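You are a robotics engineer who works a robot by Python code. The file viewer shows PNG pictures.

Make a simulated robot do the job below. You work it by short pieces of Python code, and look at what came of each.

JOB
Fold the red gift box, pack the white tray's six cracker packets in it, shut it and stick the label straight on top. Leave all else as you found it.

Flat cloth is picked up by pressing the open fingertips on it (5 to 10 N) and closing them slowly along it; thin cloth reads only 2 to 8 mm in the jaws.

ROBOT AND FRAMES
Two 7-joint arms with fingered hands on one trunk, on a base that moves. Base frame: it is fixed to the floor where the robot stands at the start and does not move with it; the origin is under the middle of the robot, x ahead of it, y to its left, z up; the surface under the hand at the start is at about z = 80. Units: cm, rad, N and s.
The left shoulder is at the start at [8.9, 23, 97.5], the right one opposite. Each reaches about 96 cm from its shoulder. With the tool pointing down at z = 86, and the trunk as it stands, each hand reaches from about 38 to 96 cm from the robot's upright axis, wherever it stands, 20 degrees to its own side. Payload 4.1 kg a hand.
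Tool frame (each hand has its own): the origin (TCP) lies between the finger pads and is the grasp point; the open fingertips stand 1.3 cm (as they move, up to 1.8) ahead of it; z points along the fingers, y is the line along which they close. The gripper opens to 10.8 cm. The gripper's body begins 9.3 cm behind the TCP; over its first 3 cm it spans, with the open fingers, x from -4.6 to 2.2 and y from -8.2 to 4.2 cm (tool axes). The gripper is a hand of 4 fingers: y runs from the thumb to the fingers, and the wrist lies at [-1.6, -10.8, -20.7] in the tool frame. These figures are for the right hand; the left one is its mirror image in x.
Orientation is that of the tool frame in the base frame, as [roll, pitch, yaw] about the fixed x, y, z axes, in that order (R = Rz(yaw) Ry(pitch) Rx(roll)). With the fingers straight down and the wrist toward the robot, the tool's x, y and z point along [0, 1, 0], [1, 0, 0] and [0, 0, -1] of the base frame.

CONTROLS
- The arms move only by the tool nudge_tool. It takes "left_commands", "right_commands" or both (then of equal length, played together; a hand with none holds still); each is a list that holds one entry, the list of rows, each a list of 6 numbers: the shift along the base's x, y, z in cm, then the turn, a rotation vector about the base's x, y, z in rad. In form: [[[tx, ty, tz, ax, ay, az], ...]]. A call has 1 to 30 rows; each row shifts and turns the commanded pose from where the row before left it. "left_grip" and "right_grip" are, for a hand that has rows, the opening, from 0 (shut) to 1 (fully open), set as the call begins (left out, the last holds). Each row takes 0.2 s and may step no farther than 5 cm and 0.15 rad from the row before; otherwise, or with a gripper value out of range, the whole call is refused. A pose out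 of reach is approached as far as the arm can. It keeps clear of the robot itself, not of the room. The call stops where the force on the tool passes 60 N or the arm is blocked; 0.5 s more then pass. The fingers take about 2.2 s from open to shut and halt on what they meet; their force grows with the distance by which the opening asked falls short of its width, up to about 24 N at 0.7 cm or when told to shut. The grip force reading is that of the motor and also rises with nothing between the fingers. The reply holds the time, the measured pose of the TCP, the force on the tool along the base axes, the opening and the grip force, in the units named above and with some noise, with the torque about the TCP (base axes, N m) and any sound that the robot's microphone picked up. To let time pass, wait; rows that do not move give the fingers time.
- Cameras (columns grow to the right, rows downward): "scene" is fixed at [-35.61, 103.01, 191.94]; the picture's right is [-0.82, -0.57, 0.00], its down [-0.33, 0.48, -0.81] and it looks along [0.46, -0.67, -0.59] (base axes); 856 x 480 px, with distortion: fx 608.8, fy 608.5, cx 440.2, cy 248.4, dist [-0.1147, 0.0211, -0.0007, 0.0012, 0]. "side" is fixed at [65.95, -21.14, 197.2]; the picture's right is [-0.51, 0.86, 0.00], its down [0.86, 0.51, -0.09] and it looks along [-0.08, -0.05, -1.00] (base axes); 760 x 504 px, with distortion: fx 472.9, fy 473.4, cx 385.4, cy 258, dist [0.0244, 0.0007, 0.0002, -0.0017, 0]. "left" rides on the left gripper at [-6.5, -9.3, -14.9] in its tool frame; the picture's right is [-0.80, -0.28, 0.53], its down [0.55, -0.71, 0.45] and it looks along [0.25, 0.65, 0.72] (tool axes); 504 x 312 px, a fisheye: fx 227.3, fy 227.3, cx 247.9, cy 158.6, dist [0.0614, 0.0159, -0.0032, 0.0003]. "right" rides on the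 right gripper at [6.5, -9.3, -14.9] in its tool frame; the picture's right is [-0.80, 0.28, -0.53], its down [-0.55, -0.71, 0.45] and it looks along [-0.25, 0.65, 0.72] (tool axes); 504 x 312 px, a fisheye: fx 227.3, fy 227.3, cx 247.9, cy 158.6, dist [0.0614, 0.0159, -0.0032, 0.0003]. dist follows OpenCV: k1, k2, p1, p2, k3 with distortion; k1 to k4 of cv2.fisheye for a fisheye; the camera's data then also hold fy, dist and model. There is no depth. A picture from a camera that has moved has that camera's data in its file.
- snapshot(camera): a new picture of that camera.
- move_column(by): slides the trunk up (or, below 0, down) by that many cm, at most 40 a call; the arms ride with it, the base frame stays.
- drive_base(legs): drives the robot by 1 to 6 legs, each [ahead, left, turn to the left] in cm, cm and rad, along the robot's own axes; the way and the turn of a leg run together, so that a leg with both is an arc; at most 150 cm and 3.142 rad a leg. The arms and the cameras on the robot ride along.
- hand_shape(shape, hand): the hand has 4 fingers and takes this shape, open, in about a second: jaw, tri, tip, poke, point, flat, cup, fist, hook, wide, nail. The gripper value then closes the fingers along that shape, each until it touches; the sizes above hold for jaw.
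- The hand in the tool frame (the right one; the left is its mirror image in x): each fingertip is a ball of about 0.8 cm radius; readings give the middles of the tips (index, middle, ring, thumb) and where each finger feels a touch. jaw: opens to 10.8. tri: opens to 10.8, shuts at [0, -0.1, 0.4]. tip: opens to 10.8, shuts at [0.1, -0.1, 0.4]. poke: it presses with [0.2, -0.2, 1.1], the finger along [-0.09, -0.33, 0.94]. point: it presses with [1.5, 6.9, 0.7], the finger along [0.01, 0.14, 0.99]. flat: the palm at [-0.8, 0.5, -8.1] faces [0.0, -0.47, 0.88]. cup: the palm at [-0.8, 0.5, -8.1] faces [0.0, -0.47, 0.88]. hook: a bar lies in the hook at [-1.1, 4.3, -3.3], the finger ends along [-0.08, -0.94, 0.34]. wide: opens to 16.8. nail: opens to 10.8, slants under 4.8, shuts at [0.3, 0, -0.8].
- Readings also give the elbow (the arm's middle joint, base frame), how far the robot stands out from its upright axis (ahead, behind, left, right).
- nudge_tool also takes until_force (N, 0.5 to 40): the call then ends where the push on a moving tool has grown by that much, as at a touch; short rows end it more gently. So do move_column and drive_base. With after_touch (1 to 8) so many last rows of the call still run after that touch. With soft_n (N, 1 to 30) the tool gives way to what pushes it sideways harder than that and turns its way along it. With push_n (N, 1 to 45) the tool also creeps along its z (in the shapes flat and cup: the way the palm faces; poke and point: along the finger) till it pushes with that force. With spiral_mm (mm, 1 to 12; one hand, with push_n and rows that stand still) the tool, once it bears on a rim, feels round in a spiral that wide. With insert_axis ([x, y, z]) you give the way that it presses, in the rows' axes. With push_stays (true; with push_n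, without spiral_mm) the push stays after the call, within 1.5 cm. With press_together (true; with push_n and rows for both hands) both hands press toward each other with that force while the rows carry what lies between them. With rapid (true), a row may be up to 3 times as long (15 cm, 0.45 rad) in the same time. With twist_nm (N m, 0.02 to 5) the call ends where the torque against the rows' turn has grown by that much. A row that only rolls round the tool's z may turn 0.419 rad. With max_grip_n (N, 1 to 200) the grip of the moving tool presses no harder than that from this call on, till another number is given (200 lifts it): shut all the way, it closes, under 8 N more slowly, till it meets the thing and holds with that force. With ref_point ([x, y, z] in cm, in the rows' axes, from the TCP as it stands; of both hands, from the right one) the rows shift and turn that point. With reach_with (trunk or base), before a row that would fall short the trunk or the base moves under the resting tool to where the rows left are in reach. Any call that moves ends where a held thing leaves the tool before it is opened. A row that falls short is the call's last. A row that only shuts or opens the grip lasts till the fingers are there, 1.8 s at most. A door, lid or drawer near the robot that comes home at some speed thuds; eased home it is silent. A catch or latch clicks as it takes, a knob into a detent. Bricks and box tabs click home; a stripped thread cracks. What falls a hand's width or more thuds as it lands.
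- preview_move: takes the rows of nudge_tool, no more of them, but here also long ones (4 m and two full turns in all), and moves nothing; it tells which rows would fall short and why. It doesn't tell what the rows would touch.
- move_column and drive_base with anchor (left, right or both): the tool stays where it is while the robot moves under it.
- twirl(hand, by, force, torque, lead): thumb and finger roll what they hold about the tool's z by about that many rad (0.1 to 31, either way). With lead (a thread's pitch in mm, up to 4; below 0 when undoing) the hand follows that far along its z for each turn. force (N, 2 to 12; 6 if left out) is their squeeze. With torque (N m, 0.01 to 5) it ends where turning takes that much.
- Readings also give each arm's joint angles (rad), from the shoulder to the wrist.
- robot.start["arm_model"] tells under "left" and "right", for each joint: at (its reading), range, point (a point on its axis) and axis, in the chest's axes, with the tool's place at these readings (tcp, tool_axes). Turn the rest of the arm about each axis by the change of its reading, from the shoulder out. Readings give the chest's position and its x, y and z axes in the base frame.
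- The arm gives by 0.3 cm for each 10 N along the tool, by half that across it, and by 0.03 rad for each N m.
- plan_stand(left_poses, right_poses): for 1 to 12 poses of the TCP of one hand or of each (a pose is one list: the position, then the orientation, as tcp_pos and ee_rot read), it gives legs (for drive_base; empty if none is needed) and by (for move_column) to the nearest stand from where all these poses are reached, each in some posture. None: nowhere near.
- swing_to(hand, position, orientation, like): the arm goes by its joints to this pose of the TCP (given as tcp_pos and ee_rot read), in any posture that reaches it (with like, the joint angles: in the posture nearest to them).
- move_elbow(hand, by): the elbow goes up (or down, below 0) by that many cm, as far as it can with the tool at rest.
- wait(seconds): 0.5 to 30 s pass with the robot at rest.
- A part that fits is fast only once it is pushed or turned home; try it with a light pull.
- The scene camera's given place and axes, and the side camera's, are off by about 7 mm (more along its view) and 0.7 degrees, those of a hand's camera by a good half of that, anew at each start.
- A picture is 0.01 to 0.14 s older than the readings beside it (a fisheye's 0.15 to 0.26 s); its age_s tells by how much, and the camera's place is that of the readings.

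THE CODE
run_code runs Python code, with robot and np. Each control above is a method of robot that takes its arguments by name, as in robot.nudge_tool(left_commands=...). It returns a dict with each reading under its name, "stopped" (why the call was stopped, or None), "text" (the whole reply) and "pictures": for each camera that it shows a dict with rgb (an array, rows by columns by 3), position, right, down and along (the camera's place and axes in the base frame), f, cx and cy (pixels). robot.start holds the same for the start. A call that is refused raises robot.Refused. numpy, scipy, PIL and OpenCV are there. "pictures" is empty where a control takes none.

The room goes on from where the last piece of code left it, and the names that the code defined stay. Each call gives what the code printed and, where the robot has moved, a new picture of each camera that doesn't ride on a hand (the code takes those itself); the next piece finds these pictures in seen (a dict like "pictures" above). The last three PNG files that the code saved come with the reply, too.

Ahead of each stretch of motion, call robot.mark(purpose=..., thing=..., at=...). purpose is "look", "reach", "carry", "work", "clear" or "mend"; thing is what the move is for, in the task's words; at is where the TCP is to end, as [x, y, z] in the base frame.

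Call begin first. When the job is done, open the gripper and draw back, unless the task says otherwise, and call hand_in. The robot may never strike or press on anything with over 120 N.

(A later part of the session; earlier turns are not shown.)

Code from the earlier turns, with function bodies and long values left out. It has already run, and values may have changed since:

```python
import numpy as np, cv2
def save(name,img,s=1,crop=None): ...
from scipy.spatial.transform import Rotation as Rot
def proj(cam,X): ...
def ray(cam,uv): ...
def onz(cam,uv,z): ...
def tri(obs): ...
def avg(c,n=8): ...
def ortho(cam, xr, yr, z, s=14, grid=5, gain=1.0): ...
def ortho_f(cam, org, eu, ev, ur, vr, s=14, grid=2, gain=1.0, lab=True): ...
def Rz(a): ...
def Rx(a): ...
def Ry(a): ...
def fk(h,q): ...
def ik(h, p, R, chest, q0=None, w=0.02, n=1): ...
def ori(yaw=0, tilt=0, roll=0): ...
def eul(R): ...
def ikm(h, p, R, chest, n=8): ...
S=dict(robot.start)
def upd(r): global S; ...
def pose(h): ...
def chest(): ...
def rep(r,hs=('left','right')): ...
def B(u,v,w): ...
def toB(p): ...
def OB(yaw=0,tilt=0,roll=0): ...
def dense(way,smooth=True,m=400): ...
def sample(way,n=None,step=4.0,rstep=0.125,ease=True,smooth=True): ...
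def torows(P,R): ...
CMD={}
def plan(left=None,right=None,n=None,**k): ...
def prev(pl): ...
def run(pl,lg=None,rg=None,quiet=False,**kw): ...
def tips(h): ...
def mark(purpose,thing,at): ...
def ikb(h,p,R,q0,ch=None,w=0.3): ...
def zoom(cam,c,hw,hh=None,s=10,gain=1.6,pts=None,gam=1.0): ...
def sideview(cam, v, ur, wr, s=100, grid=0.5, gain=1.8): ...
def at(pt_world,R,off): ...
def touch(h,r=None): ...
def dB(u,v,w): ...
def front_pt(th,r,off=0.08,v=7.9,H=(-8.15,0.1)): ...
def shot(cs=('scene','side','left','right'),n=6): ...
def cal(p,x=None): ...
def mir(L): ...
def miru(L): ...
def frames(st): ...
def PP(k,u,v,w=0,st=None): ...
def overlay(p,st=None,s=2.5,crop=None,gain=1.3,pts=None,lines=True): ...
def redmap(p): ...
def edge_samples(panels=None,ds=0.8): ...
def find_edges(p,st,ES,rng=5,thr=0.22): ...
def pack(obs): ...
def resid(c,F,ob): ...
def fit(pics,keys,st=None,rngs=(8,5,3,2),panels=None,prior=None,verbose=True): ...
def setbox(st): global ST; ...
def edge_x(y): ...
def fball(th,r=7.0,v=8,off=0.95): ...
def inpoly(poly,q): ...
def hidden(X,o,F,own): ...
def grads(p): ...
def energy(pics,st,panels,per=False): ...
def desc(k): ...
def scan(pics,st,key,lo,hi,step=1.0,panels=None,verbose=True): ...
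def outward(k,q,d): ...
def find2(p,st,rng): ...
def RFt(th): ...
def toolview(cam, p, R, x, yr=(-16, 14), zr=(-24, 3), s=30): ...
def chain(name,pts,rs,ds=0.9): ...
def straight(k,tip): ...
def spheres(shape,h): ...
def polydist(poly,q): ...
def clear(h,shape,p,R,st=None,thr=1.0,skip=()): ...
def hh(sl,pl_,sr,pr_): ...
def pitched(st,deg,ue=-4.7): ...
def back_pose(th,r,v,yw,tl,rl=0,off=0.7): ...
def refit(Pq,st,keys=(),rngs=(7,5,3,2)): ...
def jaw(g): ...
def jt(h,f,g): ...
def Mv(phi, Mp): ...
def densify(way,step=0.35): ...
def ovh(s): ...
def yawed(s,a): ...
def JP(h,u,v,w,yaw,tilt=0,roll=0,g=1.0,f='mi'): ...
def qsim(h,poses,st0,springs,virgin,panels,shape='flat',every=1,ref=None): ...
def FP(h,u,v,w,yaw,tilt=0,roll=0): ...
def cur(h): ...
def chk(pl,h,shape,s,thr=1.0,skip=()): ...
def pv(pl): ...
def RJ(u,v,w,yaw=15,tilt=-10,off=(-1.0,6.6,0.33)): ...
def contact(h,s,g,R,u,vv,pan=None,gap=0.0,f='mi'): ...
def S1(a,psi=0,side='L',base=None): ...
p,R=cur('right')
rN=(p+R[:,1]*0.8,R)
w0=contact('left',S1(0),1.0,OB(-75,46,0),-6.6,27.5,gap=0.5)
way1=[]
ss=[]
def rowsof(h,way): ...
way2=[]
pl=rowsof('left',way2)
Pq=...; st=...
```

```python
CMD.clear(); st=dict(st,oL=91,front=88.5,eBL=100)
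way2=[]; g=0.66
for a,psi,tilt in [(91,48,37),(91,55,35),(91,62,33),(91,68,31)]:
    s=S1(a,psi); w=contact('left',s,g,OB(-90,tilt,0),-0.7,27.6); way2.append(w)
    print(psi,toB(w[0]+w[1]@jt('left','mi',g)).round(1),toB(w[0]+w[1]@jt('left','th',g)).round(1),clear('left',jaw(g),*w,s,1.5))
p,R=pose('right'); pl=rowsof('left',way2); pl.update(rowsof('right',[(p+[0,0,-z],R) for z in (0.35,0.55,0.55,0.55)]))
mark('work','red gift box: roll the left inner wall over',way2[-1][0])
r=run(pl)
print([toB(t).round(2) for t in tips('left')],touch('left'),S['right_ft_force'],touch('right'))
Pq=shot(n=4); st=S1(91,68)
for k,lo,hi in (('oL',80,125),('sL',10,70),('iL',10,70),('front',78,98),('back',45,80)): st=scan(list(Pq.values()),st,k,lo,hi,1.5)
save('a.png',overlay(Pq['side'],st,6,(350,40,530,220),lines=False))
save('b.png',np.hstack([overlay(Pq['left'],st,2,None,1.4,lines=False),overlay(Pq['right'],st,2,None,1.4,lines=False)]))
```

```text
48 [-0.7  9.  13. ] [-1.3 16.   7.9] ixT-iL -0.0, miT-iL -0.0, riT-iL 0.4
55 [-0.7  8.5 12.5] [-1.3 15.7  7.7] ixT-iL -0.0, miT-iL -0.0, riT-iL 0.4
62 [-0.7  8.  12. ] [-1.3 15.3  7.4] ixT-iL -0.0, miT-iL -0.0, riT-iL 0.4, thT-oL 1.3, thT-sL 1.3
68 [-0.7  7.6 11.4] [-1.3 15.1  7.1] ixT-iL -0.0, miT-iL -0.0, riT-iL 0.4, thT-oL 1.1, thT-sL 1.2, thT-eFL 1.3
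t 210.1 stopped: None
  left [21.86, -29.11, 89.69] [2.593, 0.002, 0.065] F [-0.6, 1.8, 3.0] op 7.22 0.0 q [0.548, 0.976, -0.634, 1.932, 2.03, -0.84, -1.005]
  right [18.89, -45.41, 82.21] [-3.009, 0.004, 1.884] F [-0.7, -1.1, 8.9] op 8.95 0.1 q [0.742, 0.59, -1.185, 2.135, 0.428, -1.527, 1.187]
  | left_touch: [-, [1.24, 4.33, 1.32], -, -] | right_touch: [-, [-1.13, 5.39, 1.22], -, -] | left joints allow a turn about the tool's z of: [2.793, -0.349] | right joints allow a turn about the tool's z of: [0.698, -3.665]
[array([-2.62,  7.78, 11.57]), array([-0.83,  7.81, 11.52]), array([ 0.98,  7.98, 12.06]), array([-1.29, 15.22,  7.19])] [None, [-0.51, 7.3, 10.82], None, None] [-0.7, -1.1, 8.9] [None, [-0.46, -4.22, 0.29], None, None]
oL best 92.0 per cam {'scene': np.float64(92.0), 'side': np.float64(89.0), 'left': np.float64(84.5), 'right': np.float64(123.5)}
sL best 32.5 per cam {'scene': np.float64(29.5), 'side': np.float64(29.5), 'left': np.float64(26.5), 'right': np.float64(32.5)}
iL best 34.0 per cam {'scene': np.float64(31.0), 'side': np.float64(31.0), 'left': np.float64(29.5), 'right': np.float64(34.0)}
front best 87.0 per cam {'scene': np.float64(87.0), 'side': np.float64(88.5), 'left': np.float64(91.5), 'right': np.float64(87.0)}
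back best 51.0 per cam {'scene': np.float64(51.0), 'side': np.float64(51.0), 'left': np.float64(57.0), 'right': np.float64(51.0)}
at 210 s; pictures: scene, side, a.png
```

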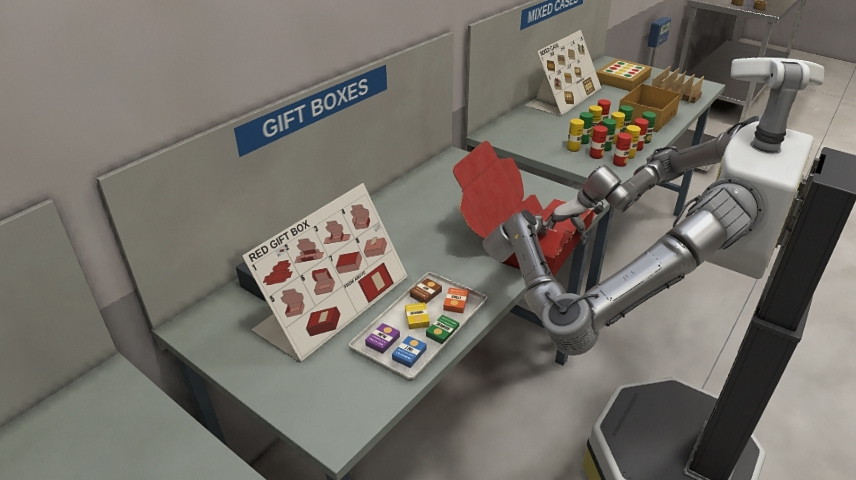

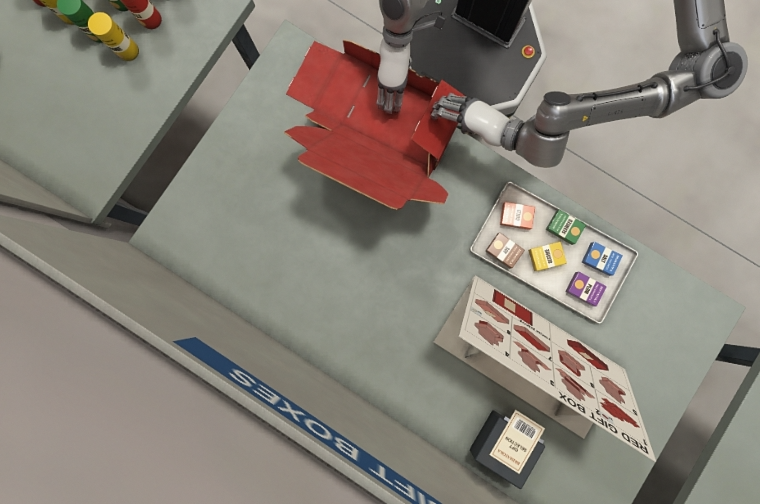

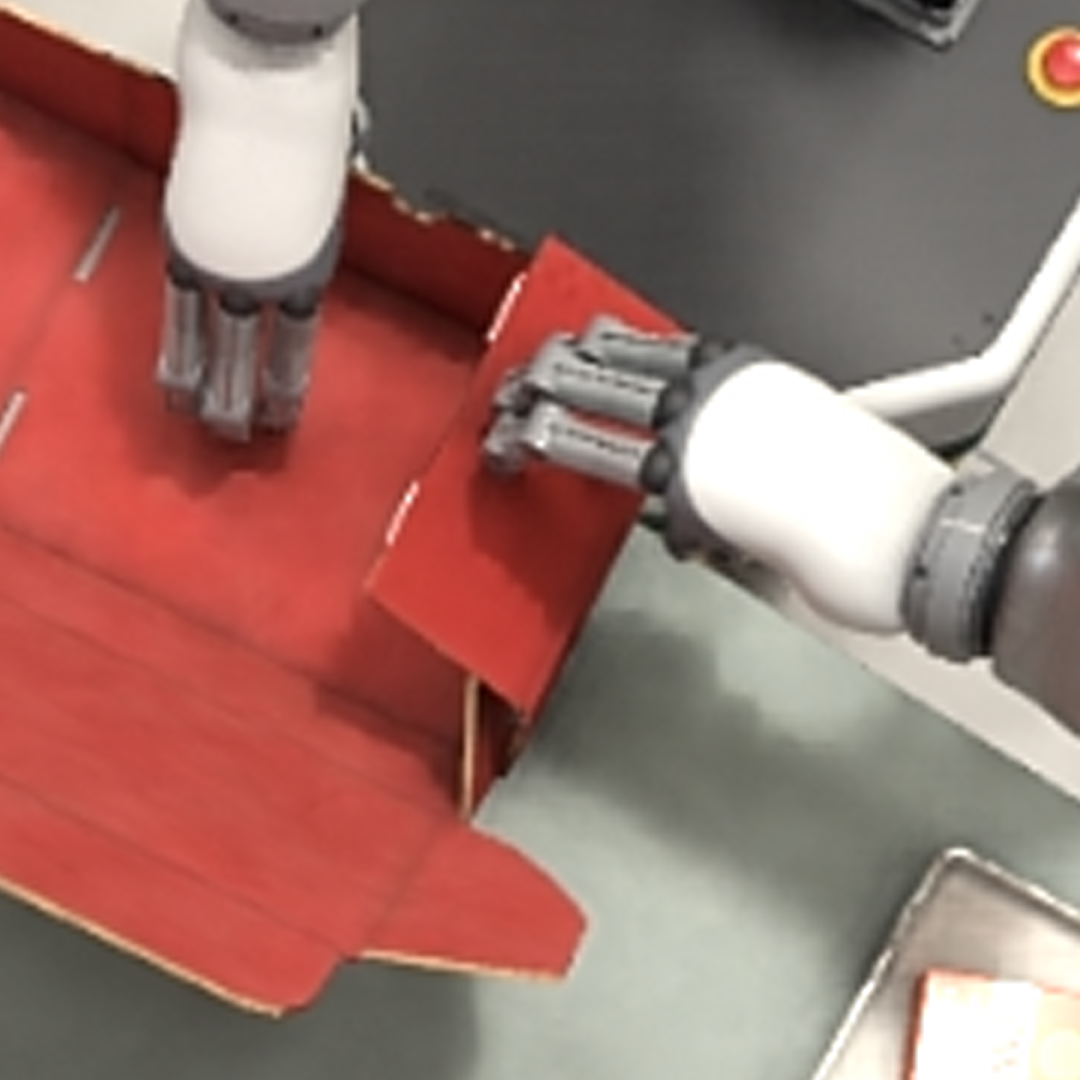

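View /workdir/runs/start0/b.png

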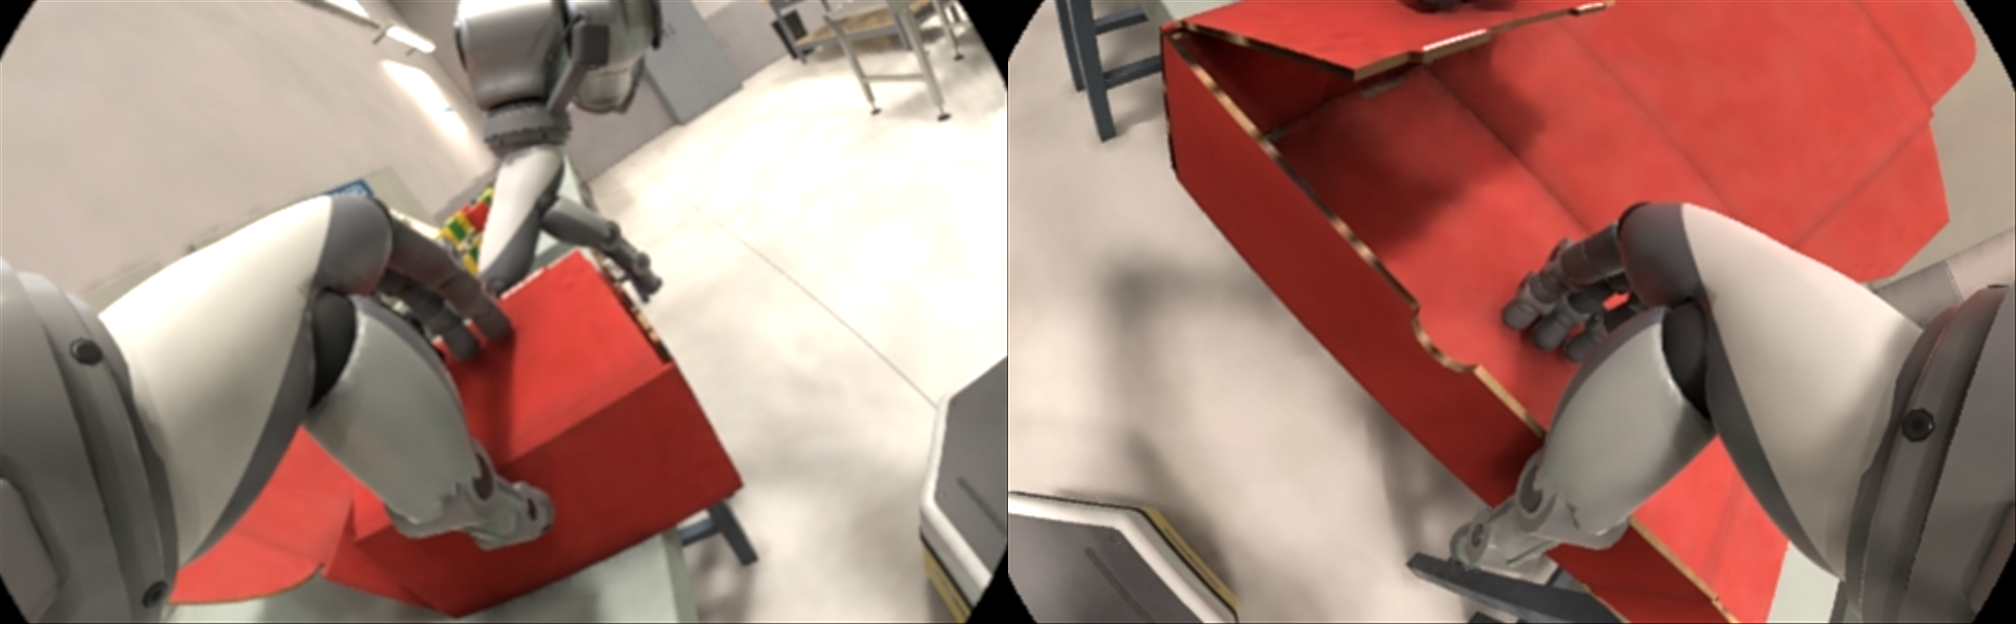

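```python
st=dict(st,oL=91,sL=33,iL=33,front=88,eBL=112)
pics=[Pq['side'],Pq['scene']]
for k,lo,hi in (('back',45,60),('lid',-5,15),('tuck',-10,15),('dL',0,30),('dR',-10,15)): st=scan(pics,st,k,lo,hi,0.75)
setbox(st); print(toB(PP('tuck',40.1,0)))
g=0.55
def RL(u,v,w,yaw=22,tilt=12,g=0.55): return at(B(u,v,w),OB(yaw,tilt,0),jt('right','mi',g))
def edge(b): return toB(PP('tuck',40.1,0,0,dict(st,back=b)))
e0=edge(st['back'])
p,R=pose('right')
wayA=[(p+[-0.4,0,5],R),(p+[0.3,0,11],R),RL(14,-4,27,20,5),RL(e0[0]+1.5,-2,e0[2]+3.8),RL(e0[0]+2.2,-1,e0[2]-2.6)]
pl=plan(right=wayA,step=4.0)
for i in range(len(pl['right'][0])):
    w=(pl['right'][0][i],pl['right'][1][i].as_matrix()); print(i,toB(w[0]).round(1),clear('right',jaw(0.85 if i<5 else g),*w,st,1.5),hh(jaw(0.66),pose('left'),jaw(0.85),w))
wayP=[RL(edge(b)[0]+0.55,-1,edge(b)[2]-2.6,22,t) for b,t in ((st['back']+2,12),(60,12),(70,13),(80,14),(88,15))]
for w,b in zip(wayP,(st['back']+2,60,70,80,88)): print(b,clear('right',jaw(g),*w,dict(st,back=b),1.5),'|',clear('left',jaw(0.66),*pose('left'),dict(st,back=b),3,skip=('iL','sL','oL','eFL','eBL')))
pv(plan(right=wayA+wayP))
```

```text
back best 51.0 per cam {'side': np.float64(51.0), 'scene': np.float64(51.75)}
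lid best 5.5 per cam {'side': np.float64(5.5), 'scene': np.float64(6.25)}
tuck best 2.0 per cam {'side': np.float64(-1.75), 'scene': np.float64(2.75)}
dL best 17.25 per cam {'side': np.float64(17.25), 'scene': np.float64(15.75)}
dR best 2.0 per cam {'side': np.float64(2.0), 'scene': np.float64(2.0)}
[ 2.62725002e+01 -3.18720293e-15  2.62427684e+01]
0 [-5.7 -4.5  1.7] ixT-floor -0.4, miT-floor -0.4, ixT-table -0.2, miT-table -0.2, th0-front -0.1, riT-floor -0.0, riT-table 0.2 ('ixT', 'palmT', 8.6)
1 [-5.9 -4.5  3. ] th1-front 0.7, ixT-floor 0.9, miT-floor 0.9, ixT-table 1.1, miT-table 1.1, riT-floor 1.3 ('ixT', 'palmT', 8.5)
2 [-6.1 -4.4  5.9] th2-front 1.4 ('miT', 'ix0', 8.3)
3 [-6.  -4.4  9.7]  ('mi2', 'ix1', 8.2)
4 [-5.4 -4.4 13.4]  ('mi2', 'ix2', 8.4)
5 [-3.8 -4.5 16.8]  ('mi1', 'ixT', 8.9)
6 [-1.4 -4.5 19.8]  ('mi1', 'ixT', 10.2)
7 [ 1.4 -4.5 22.3]  ('ri1', 'ixT', 12.1)
8 [ 4.6 -4.5 24.4]  ('ri1', 'ixT', 14.6)
9 [ 7.9 -4.4 26.2]  ('mi1', 'thT', 16.8)
10 [11.5 -4.3 27.5]  ('ri1', 'thT', 18.4)
11 [15.2 -4.  28.3]  ('ri1', 'thT', 19.9)
12 [18.9 -3.6 29. ]  ('ri1', 'thT', 21.8)
13 [22.6 -2.9 29.5]  ('ri1', 'thT', 23.9)
14 [24.4 -1.9 27.4] ixT-tuck 1.1 ('ri1', 'thT', 23.6)
15 [24.6 -1.6 24.6] ix2-tuck 0.8 ('ri0', 'camT', 21.8)
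16 [24.6 -1.5 23.3] ix1-tuck 0.8, thT-tuck 1.1 ('ri0', 'camT', 20.7)
53.0 ix1-tuck -0.8, mi1-tuck 0.3, ri1-tuck 0.6 | 
60 ix1-tuck -0.8, mi1-tuck 0.3, ri1-tuck 0.6 | 
70 ix1-tuck -0.9, miT-tuck 0.2, ri1-tuck 0.6 | 
80 ix1-tuck -0.9, miT-tuck -0.2, riT-tuck 0.3 | 
88 ix1-tuck -0.9, miT-tuck -0.6, riT-tuck 0.0 | 
21 rows: every row is in reach
right fingertips at the last pose, as now bent (base frame): [[32.3, -38.9, 109.7], [33.1, -40.5, 109.7], [33.8, -42.0, 110.1], [23.6, -44.6, 107.2]]
at 210 s; pictures: scene, side
```

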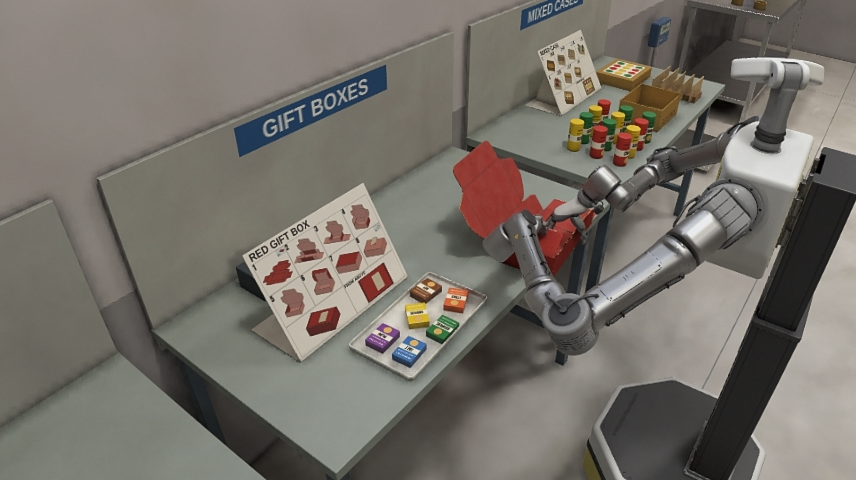

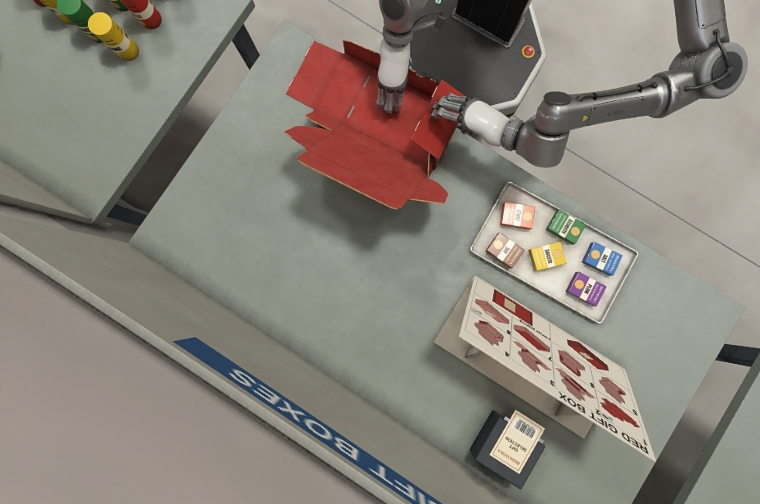

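```python
P_,R_=pl['right']
mark('reach','red gift box: top edge of the lid',wayA[-1][0])
r=run({'right':(P_[:6],R_[:6])},quiet=True); print(r['stopped'],S['left_ft_force'])
if not r['stopped']:
    r=run({'right':(P_[5:],R_[5:])},rg=0.55)
    P1=shot(['side','right'],2)
    print(S['left_ft_force'],touch('left'))
    mark('work','red gift box: draw the back wall upright',wayP[-1][0])
    r=run(plan(right=wayP,step=2.2))
    print(S['left_ft_force'],touch('left'),touch('right'))
Pq=shot(n=4); st=dict(st,back=88,eBL=95)
st=fit(list(Pq.values()),['x','y','yaw'],st,panels=['iR','front','eFR','iL'],rngs=(7,5,3,2))
for k,lo,hi in (('back',70,98),('lid',-5,20),('oL',80,105),('front',70,98)): st=scan(list(Pq.values()),st,k,lo,hi,1.5)
save('a.png',overlay(Pq['side'],st,4,(270,0,570,270)))
save('b.png',np.hstack([overlay(Pq['left'],st,2,None,1.4,lines=False),overlay(Pq['right'],st,2,None,1.4,lines=False)]))
```

```text
None [0.8, 1.1, 1.7]
t 214.7 stopped: None
  right [48.82, -40.65, 103.37] [2.944, -0.004, 2.019] F [-0.9, 0.0, 0.2] op 5.96 0.1 q [1.203, 0.438, -0.902, 1.401, 0.71, -1.107, 0.672]
  | left_touch: [-, [1.25, 4.3, 1.23], -, -] | right joints allow a turn about the tool's z of: [1.745, -1.222]
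[-0.4, -0.5, 2.9] [None, [-0.4, 7.22, 11.01], None, None]
t 217.6 stopped: None
  right [28.04, -42.04, 108.65] [2.889, -0.005, 2.015] F [0.7, -0.5, 0.7] op 5.95 0.0 q [1.047, 0.606, -0.853, 2.231, 0.576, -1.569, 1.038]
  | left_touch: [-, [1.38, 4.26, 1.31], -, -] | right_touch: [[1.13, 3.18, 0.3], -, -, -] | right joints allow a turn about the tool's z of: [1.571, -4.189]
[-0.4, 0.6, 2.2] [None, [-0.28, 7.21, 10.91], None, None] [[6.09, 0.61, 29.16], None, None, None]
[27, 60, 11, 5] {'x': np.float64(24.22), 'y': np.float64(-40.97), 'yaw': np.float64(4.1)} res 0.52
back best 89.5 per cam {'scene': np.float64(89.5), 'side': np.float64(70.0), 'left': np.float64(89.5), 'right': np.float64(91.0)}
lid best 5.5 per cam {'scene': np.float64(5.5), 'side': np.float64(5.5), 'left': np.float64(5.5), 'right': np.float64(7.0)}
oL best 92.0 per cam {'scene': np.float64(90.5), 'side': np.float64(90.5), 'left': np.float64(83.0), 'right': np.float64(92.0)}
front best 82.0 per cam {'scene': np.float64(71.5), 'side': np.float64(83.5), 'left': np.float64(88.0), 'right': np.float64(83.5)}
at 218 s; pictures: scene, side, a.png
```

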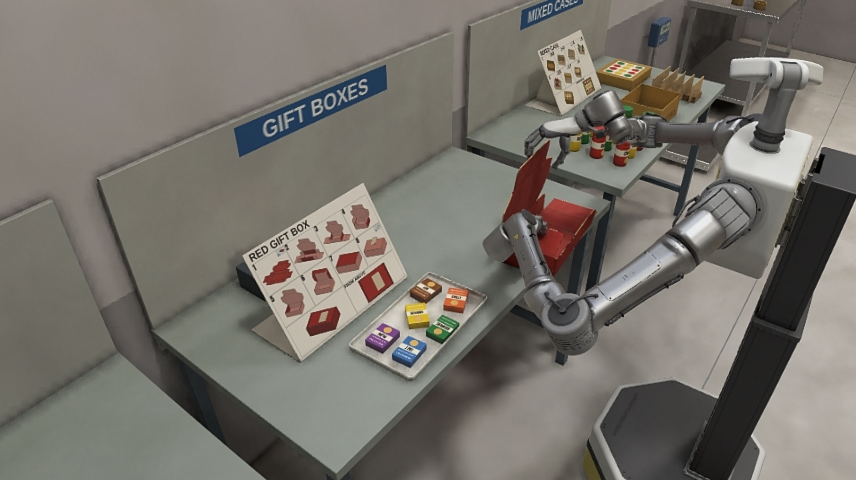

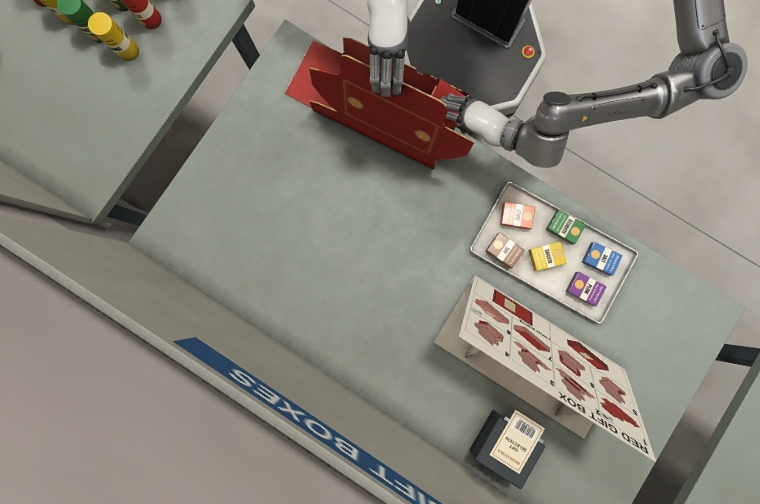

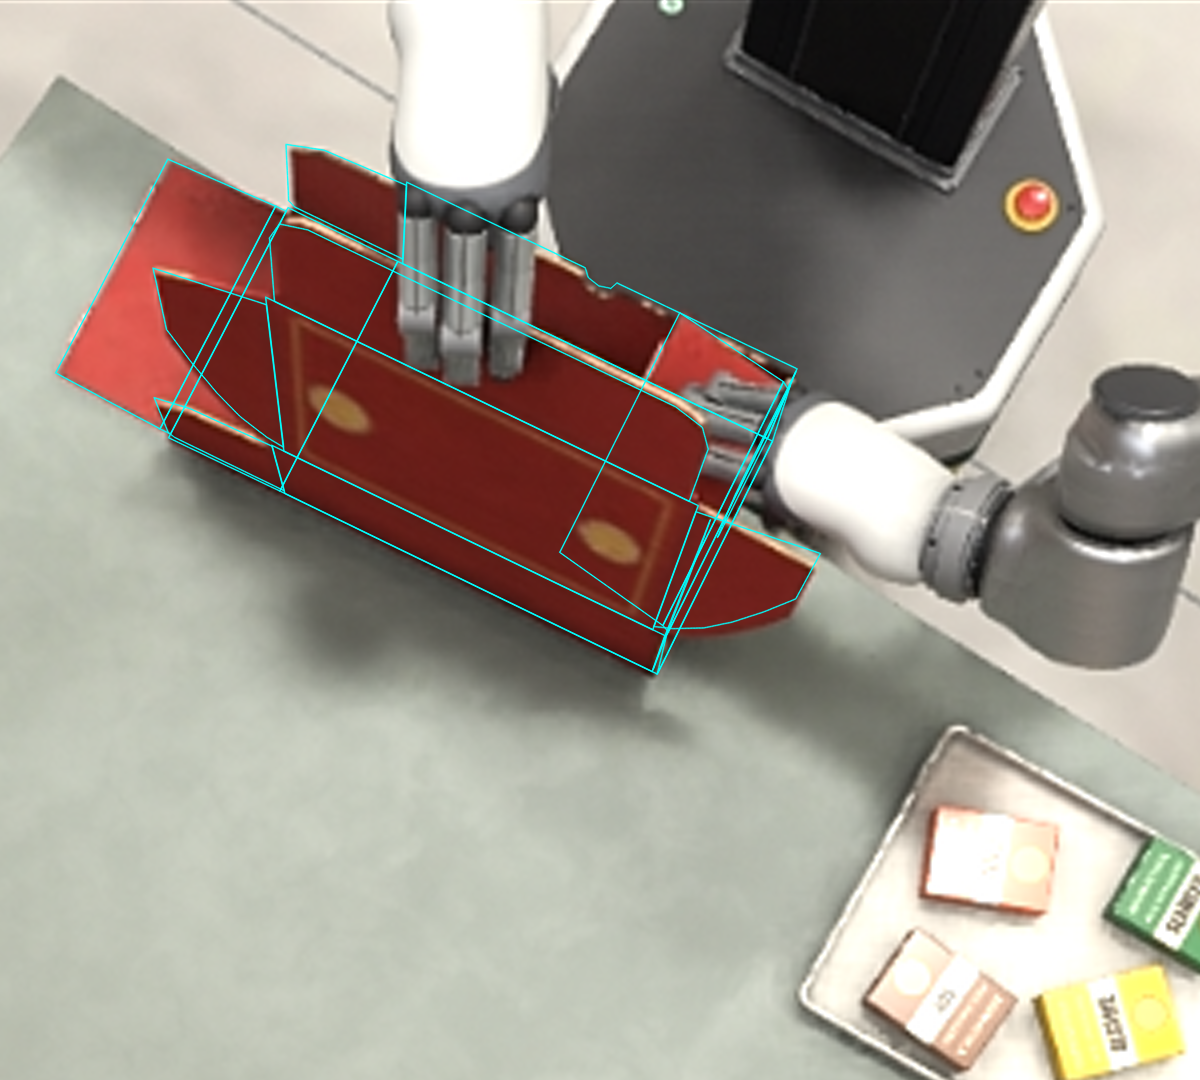

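View /workdir/runs/start0/b.png

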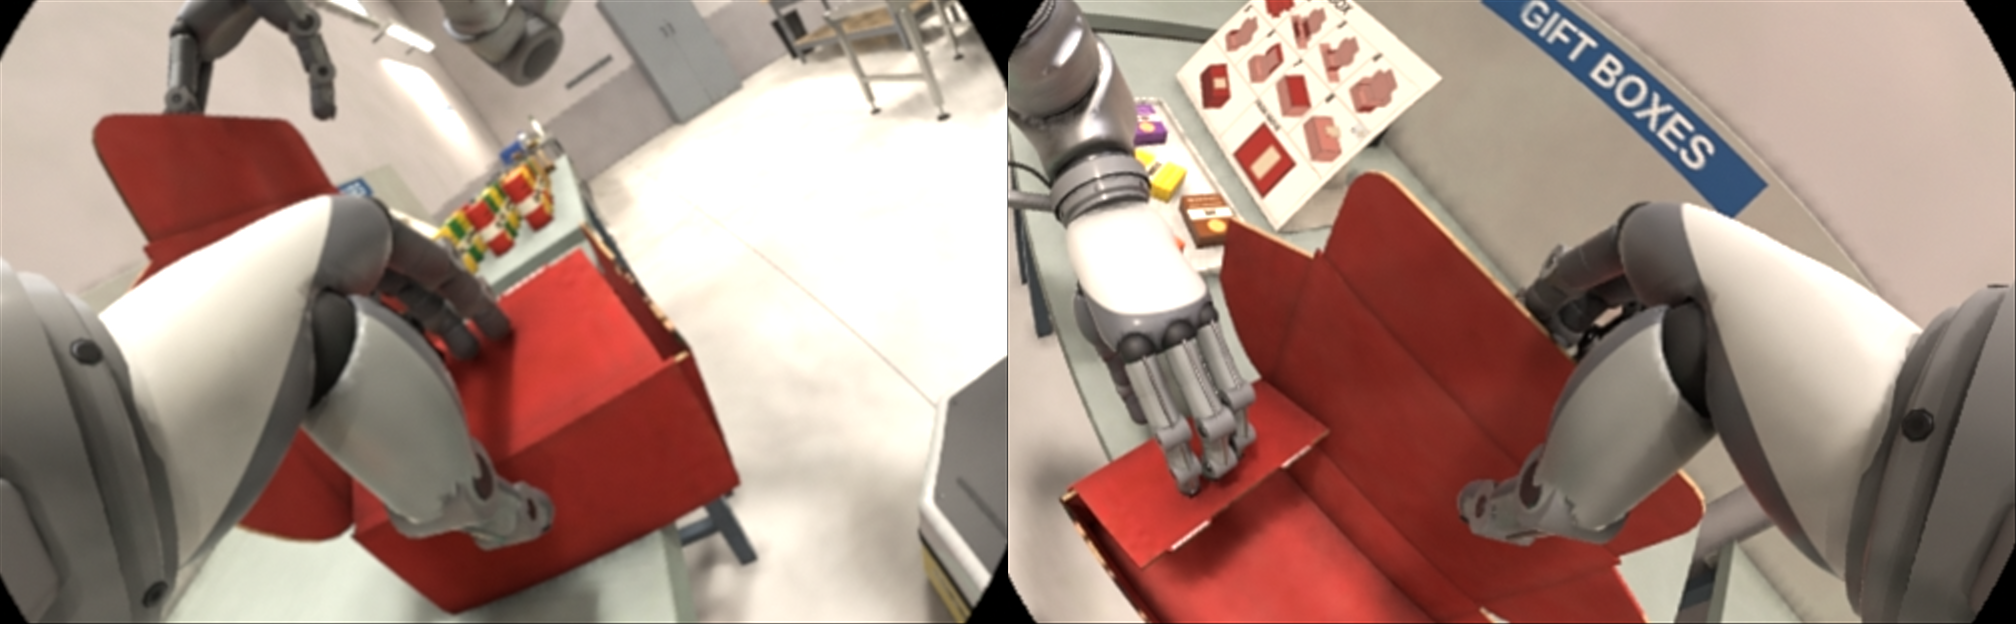

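```python
st=dict(st,oL=90,eBL=90,eFL=90,front=84,back=89.5); setbox(st)
print([toB(t).round(2) for t in tips('left')])
def rollpose(h,psi,tilt,g=None,u=-0.6,vv=27.5,a=90):
    sg=1 if h=='left' else -1; side='L' if h=='left' else 'R'; pan='i'+side; s=S1(a,psi,side); R=OB(-90*sg,tilt,0)
    gs=np.arange(1,-0.001,-0.01) if g is None else [g]
    for g_ in gs:
        Rk,t=frames(s)[pan]; c=Rk@np.array([u,sg*vv,0])+t-Rk[:,2]*0.9; p=c-R@jt(h,'mi',g_)
        if sg*toB(p+R@jt(h,'th',g_))[1]<14.25: break
    return (p,R),g_,s
for psi,tilt in ((70,30),(80,28),(90,25),(102,21),(115,16),(130,10),(145,5),(160,2),(172,0),(180,0)):
    w,g_,s=rollpose('left',psi,tilt); print(psi,round(g_,2),'tcp',toB(w[0]).round(1),'mi',toB(w[0]+w[1]@jt('left','mi',g_)).round(1),'th',toB(w[0]+w[1]@jt('left','th',g_)).round(1),clear('left',jaw(g_),*w,s,0.8))
```

```text
[array([-2.3 ,  7.95, 11.7 ]), array([-0.46,  8.01, 11.69]), array([ 1.31,  8.11, 12.17]), array([-0.91, 15.38,  7.32])]
70 0.53 tcp [-1.6 11.2  9.9] mi [-0.6  7.8 11.3] th [-1.3 14.2  7.8] thT-oL 0.0, thT-sL 0.0, ixT-iL 0.0, miT-iL 0.0, riT-iL 0.4, thT-eFL 0.5, thT-iL 0.6
80 0.57 tcp [-1.6 10.9  8.9] mi [-0.6  7.4 10.4] th [-1.2 14.2  6.9] ixT-iL 0.0, miT-iL 0.0, thT-oL 0.0, thT-eFL 0.4, riT-iL 0.4, thT-sL 0.5
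90 0.58 tcp [-1.6 10.8  8.1] mi [-0.6  7.1  9.4] th [-1.2 14.2  6.2] thT-oL 0.0, ixT-iL 0.0, miT-iL 0.0, thT-eFL 0.4, riT-iL 0.4
102 0.57 tcp [-1.6 10.7  7.1] mi [-0.6  7.   8.1] th [-1.2 14.2  5.5] thT-oL 0.0, ixT-iL 0.0, miT-iL 0.0, thT-eFL 0.4, riT-iL 0.4
115 0.53 tcp [-1.6 10.7  6.2] mi [-0.6  7.1  6.8] th [-1.3 14.2  4.9] thT-oL -0.0, ixT-iL 0.0, miT-iL 0.0, thT-eFL 0.3, riT-iL 0.3
130 0.47 tcp [-1.6 11.   5.1] mi [-0.6  7.7  5.3] th [-1.3 14.2  4.3] ixT-iL 0.0, miT-iL 0.0, thT-oL 0.1, riT-iL 0.3, thT-eFL 0.4
145 0.37 tcp [-1.6 11.4  4.2] mi [-0.6  8.6  4.1] th [-1.4 14.2  3.7] thT-oL -0.1, ixT-iL 0.0, miT-iL 0.0, riT-iL 0.2, thT-eFL 0.3
160 0.26 tcp [-1.6 11.9  3.4] mi [-0.6  9.7  3.1] th [-1.5 14.2  3.1] thT-oL -0.0, ixT-iL 0.0, miT-iL 0.0, riT-iL 0.1, thT-eFL 0.3
172 0.16 tcp [-1.6 12.5  2.9] mi [-0.6 10.8  2.5] th [-1.6 14.2  2.7] thT-oL 0.0, ixT-iL 0.0, miT-iL 0.0, riT-iL 0.1, thT-eFL 0.4
180 0.09 tcp [-1.6 12.9  2.7] mi [-0.6 11.6  2.3] th [-1.6 14.2  2.4] ixT-iL 0.0, miT-iL 0.0, riT-iL 0.0, thT-oL 0.1, thT-eFL 0.4, riT-eBL 0.4, ixT-eFL 0.4, miT-eFL 0.4, miT-eBL 0.7, ixT-oL 0.8, miT-oL 0.8, riT-oL 0.8, thT-iL 0.8
at 218 s; pictures: none, as the robot has not moved
```

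```python
way3=[rollpose('left',psi,tilt,0.57)[0] for psi,tilt in ((70,30),(78,28.5),(87,26),(96,23),(105,20),(113,17),(118,15))]
pl=rowsof('left',way3)
mark('work','red gift box: roll the left inner wall down',way3[-1][0])
r=run(pl,lg=0.57)
print([toB(t).round(2) for t in tips('left')],touch('left'),touch('right'))
Pq=shot(n=4); st=S1(90,118)
st=fit(list(Pq.values()),['x','y','yaw'],st,panels=['iR','front','eFR'],rngs=(7,5,3,2))
for k,lo,hi in (('back',80,98),('oL',75,100),('front',70,98),('iL',40,80)): st=scan(list(Pq.values()),st,k,lo,hi,1.5)
save('b.png',np.hstack([overlay(Pq['left'],st,2,None,1.4,lines=False),overlay(Pq['right'],st,2,None,1.4,lines=False)]))
save('c.png',overlay(Pq['right'],st,6,(0,150,200,312),1.5,lines=False))
```

```text
t 219.4 stopped: None
  left [21.74, -30.23, 86.06] [2.875, 0.001, 0.07] F [-0.3, 0.3, 3.4] op 6.31 0.0 q [0.703, 0.99, -0.888, 2.007, 1.67, -0.806, -0.67]
  | left_touch: [[-0.85, 3.36, 0.94], [1.37, 3.9, 1.19], -, -] | left joints allow a turn about the tool's z of: [2.967, -2.269]
[array([-2.61,  6.99,  6.73]), array([-0.66,  6.95,  6.76]), array([0.99, 7.17, 7.07]), array([-1.35, 14.57,  4.75])] [[-2.56, 7.41, 6.04], [-0.34, 6.82, 5.94], None, None] [[6.24, 0.85, 29.15], None, None, None]
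[28, 58, 28, 0] {'x': np.float64(23.75), 'y': np.float64(-41.96), 'yaw': np.float64(1.5)} res 0.25
back best 89.0 per cam {'scene': np.float64(90.5), 'side': np.float64(89.0), 'left': np.float64(87.5), 'right': np.float64(90.5)}
oL best 94.5 per cam {'scene': np.float64(90.0), 'side': np.float64(99.0), 'left': np.float64(94.5), 'right': np.float64(90.0)}
front best 88.0 per cam {'scene': np.float64(83.5), 'side': np.float64(85.0), 'left': np.float64(89.5), 'right': np.float64(85.0)}
iL best 52.0 per cam {'scene': np.float64(59.5), 'side': np.float64(53.5), 'left': np.float64(56.5), 'right': np.float64(49.0)}
at 219 s; pictures: scene, side, c.png
```

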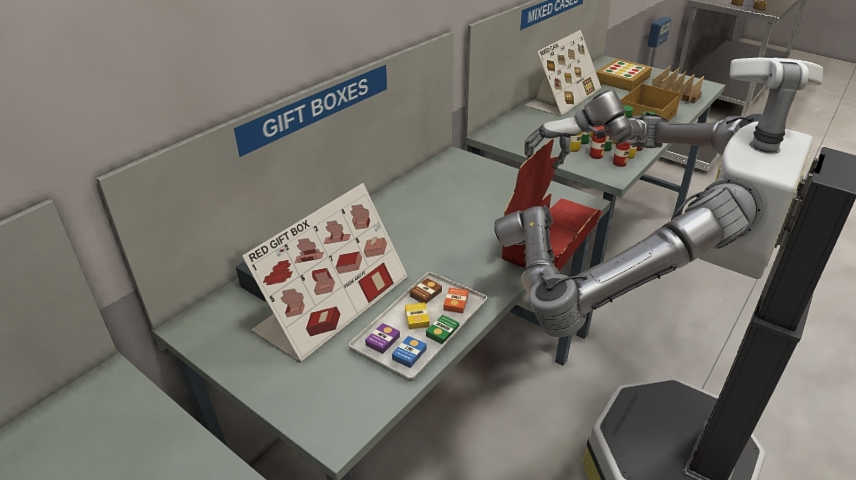

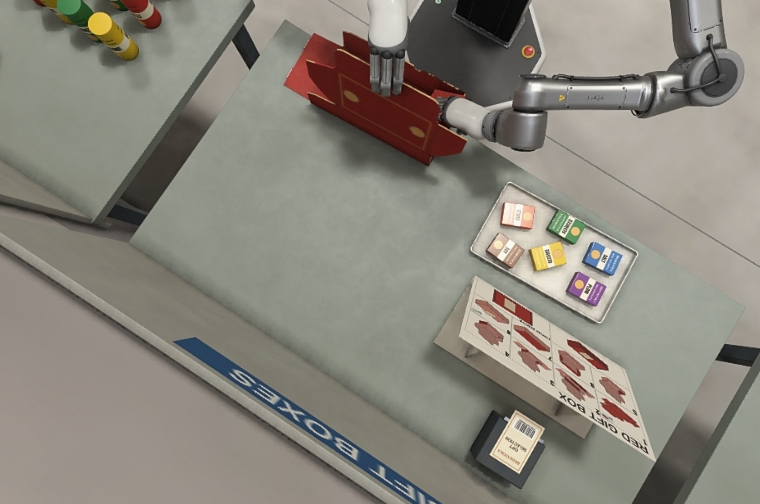

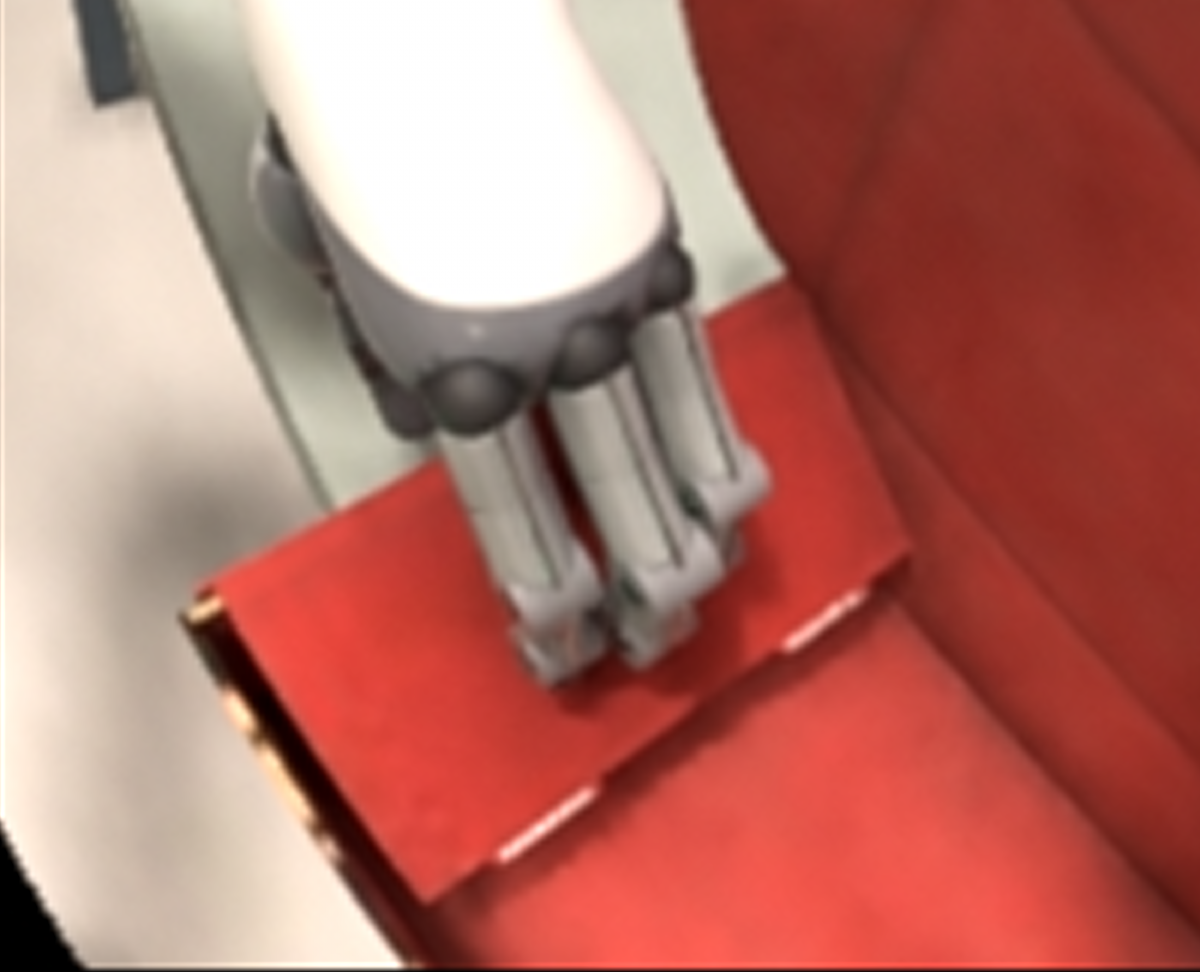

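View /workdir/runs/start0/b.png

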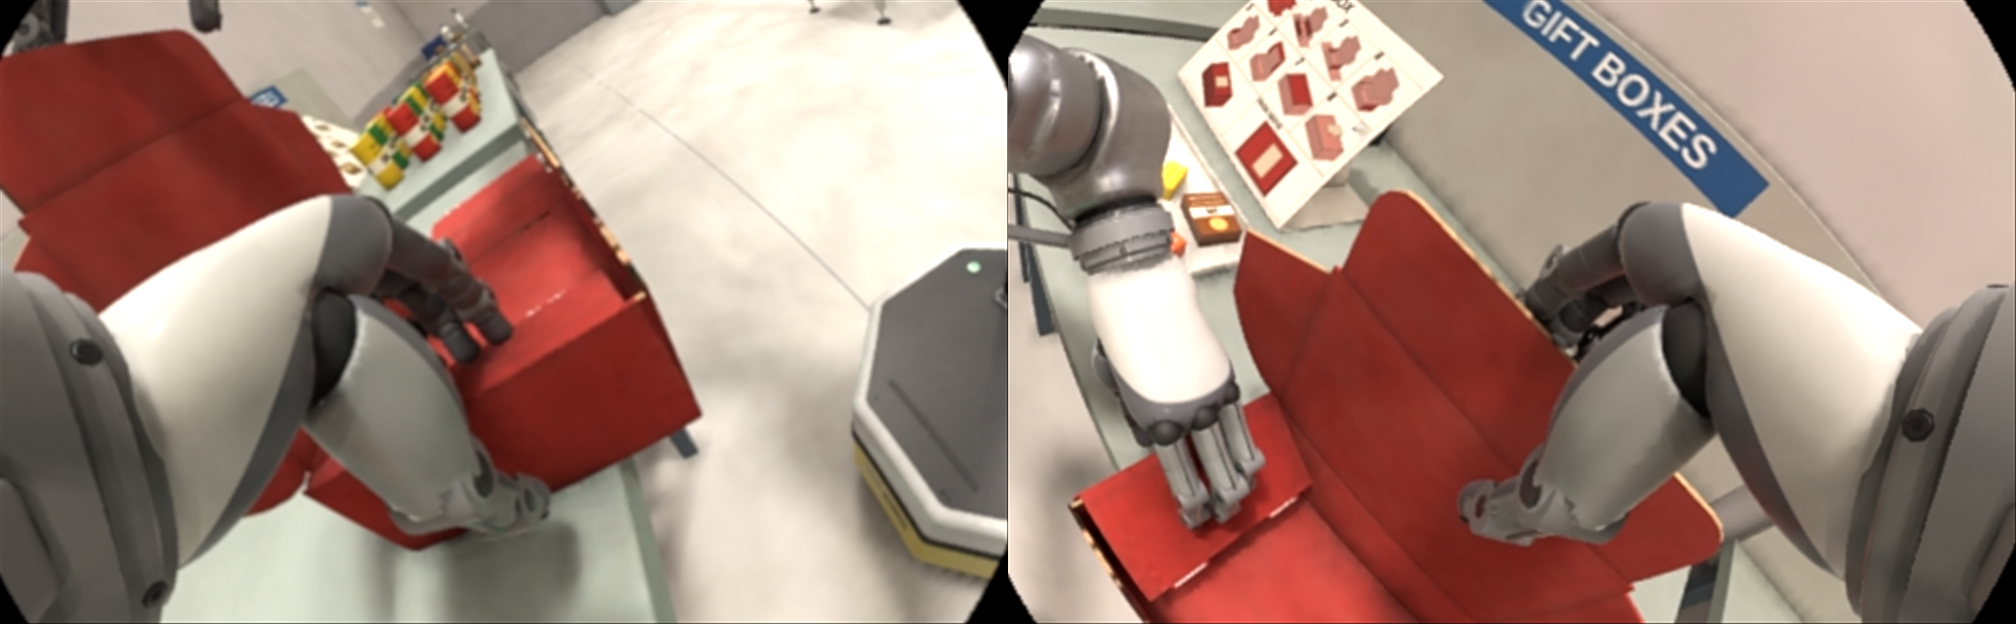

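```python
st=dict(st,oL=90,sL=56,iL=56,front=85.5,back=89)
st=fit(list(Pq.values()),['x','y','yaw'],st,panels=['iR','oL','front','eFR','back','eBR'],rngs=(5,3,2)); setbox(st); print(ovh(st))
Rk,t=frames(st)['iL']; print([((x-t)@Rk).round(2) for x in tips('left')],[toB(x).round(2) for x in tips('left')])
save('a.png',overlay(Pq['side'],st,4,(270,0,570,270)))
save('b.png',np.hstack([overlay(Pq['left'],st,2,None,1.4),overlay(Pq['right'],st,2,None,1.4)]))
```

```text
[45, 69, 46, 4] {'x': np.float64(23.75), 'y': np.float64(-41.94), 'yaw': np.float64(1.45)} res 0.36
[3.29, 4.35, 3.44, 2.08, 0.97]
[array([-2.43, 26.93, -0.3 ]), array([-0.48, 26.87, -0.3 ]), array([ 1.16, 26.48, -0.48]), array([-1.52, 20.6 ,  4.4 ])] [array([-2.43,  7.81,  6.73]), array([-0.48,  7.86,  6.76]), array([1.16, 8.16, 7.07]), array([-1.52, 15.44,  4.75])]
at 219 s; pictures: a.png
```

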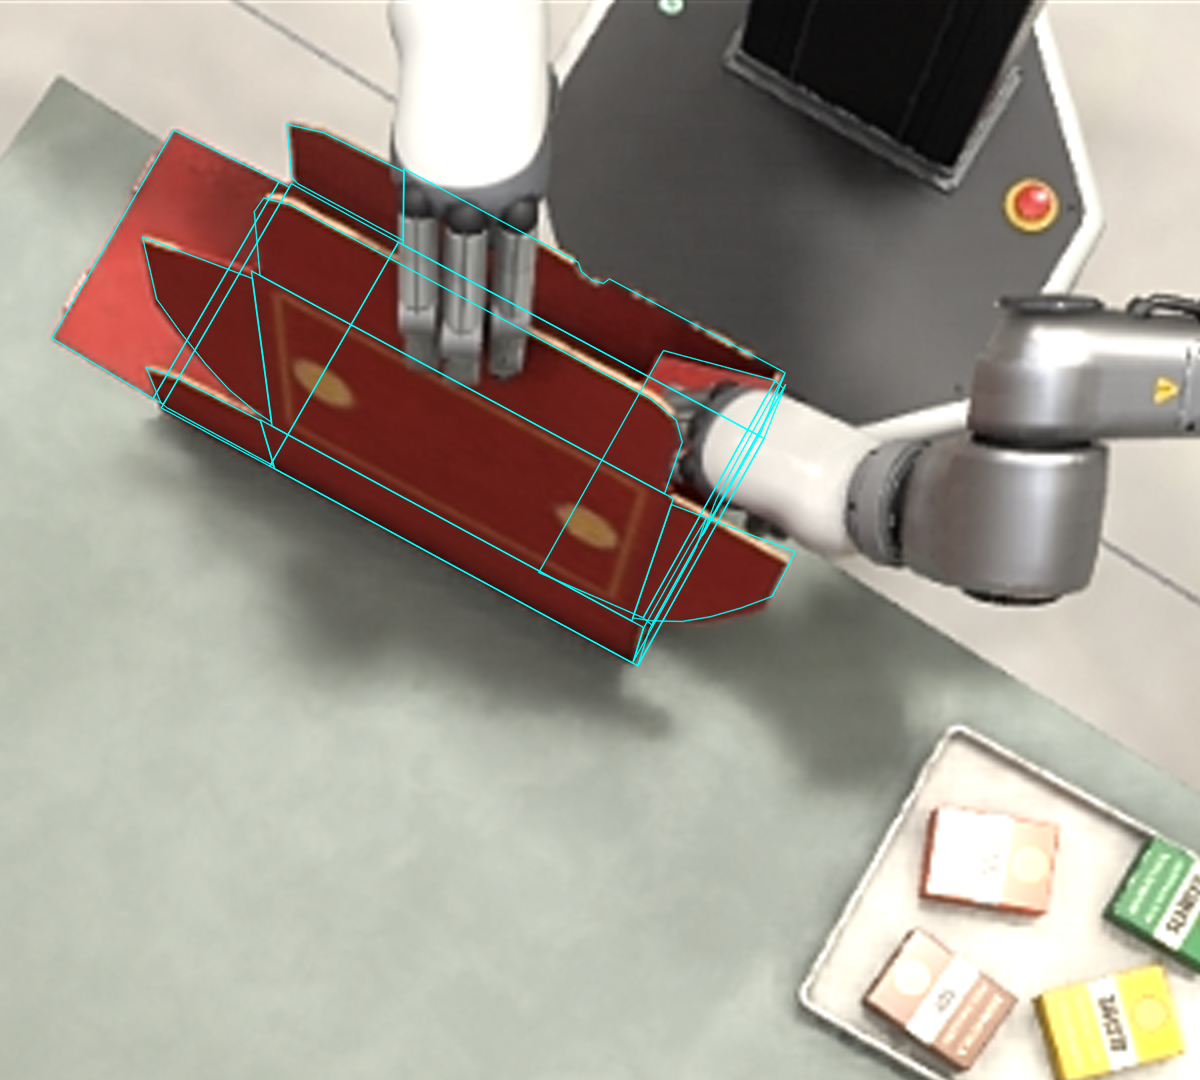

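```python
st=dict(st,sL=59,iL=59); setbox(st)
wB=[rollpose('left',psi,tilt,g,-0.5,27.0)[0] for psi,tilt,g in ((131,11,0.47),(143,7,0.38),(148,5,0.37))]
wC=[rollpose('left',psi,tilt,g,-0.5,27.0)[0] for psi,tilt,g in ((160,3,0.27),(170,1,0.18),(177,0,0.12),(179,0,0.10))]
for w in wB+wC: print(toB(w[0]).round(2),end=' ')
mark('work','red gift box: press the left inner wall out against the ears',wC[-1][0])
r=run(rowsof('left',wB),lg=0.37); print(touch('left'))
if not r['stopped']:
    r=run(rowsof('left',wC),lg=0.10); print(touch('left'),S['left_fingertips'])
Pq=shot(n=4); st=S1(90,178)
st=fit(list(Pq.values()),['x','y','yaw'],st,panels=['iR','oL','front','eFR','back','eBR'],rngs=(7,5,3,2))
save('b.png',np.hstack([overlay(Pq['left'],st,2,None,1.4,lines=False),overlay(Pq['right'],st,2,None,1.4,lines=False)]))
save('c.png',overlay(Pq['right'],st,6,(0,150,200,312),1.5,lines=False))
```

```text
[-1.5  11.42  5.31] [-1.5  11.58  4.66] [-1.5  11.84  4.41] [-1.5  12.17  3.82] [-1.5  12.49  3.46] [-1.5  12.77  3.26] [-1.5  12.85  3.21] t 220.6 stopped: None
  left [21.88, -30.07, 84.35] [3.046, 0.0, 0.023] F [0.2, -2.0, 2.0] op 4.67 5.5 q [0.791, 0.949, -0.986, 1.997, 1.532, -0.911, -0.56]
  | left_touch: [[-0.78, 2.78, 0.78], -, -, [0.15, -1.93, 0.37]] | left joints allow a turn about the tool's z of: [2.967, -2.094]
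[[-2.35, 9.07, 3.84], None, None, [-1.41, 13.8, 3.8]]
t 221.9 stopped: None
  left [21.96, -29.15, 83.11] [3.134, 0.001, 0.026] F [-0.6, -0.2, 1.4] op 3.6 9.0 q [0.812, 0.942, -1.03, 1.995, 1.463, -0.956, -0.506]
  | left_touch: [[-0.83, 1.89, 0.63], [1.0, 1.87, 0.62], -, [0.2, -1.28, 0.16]] | left joints allow a turn about the tool's z of: [3.142, -2.094]
[[-2.29, 10.93, 2.5], [-0.46, 10.96, 2.5], None, [-1.26, 14.11, 2.94]] [[-0.91, 2.4, 0.37], [0.97, 2.54, 0.25], [2.7, 3.21, 0.03], [0.11, -1.97, 0.18]]
[37, 60, 53, 2] {'x': np.float64(23.45), 'y': np.float64(-40.83), 'yaw': np.float64(-0.18)} res 0.32
at 222 s; pictures: scene, side, c.png
```

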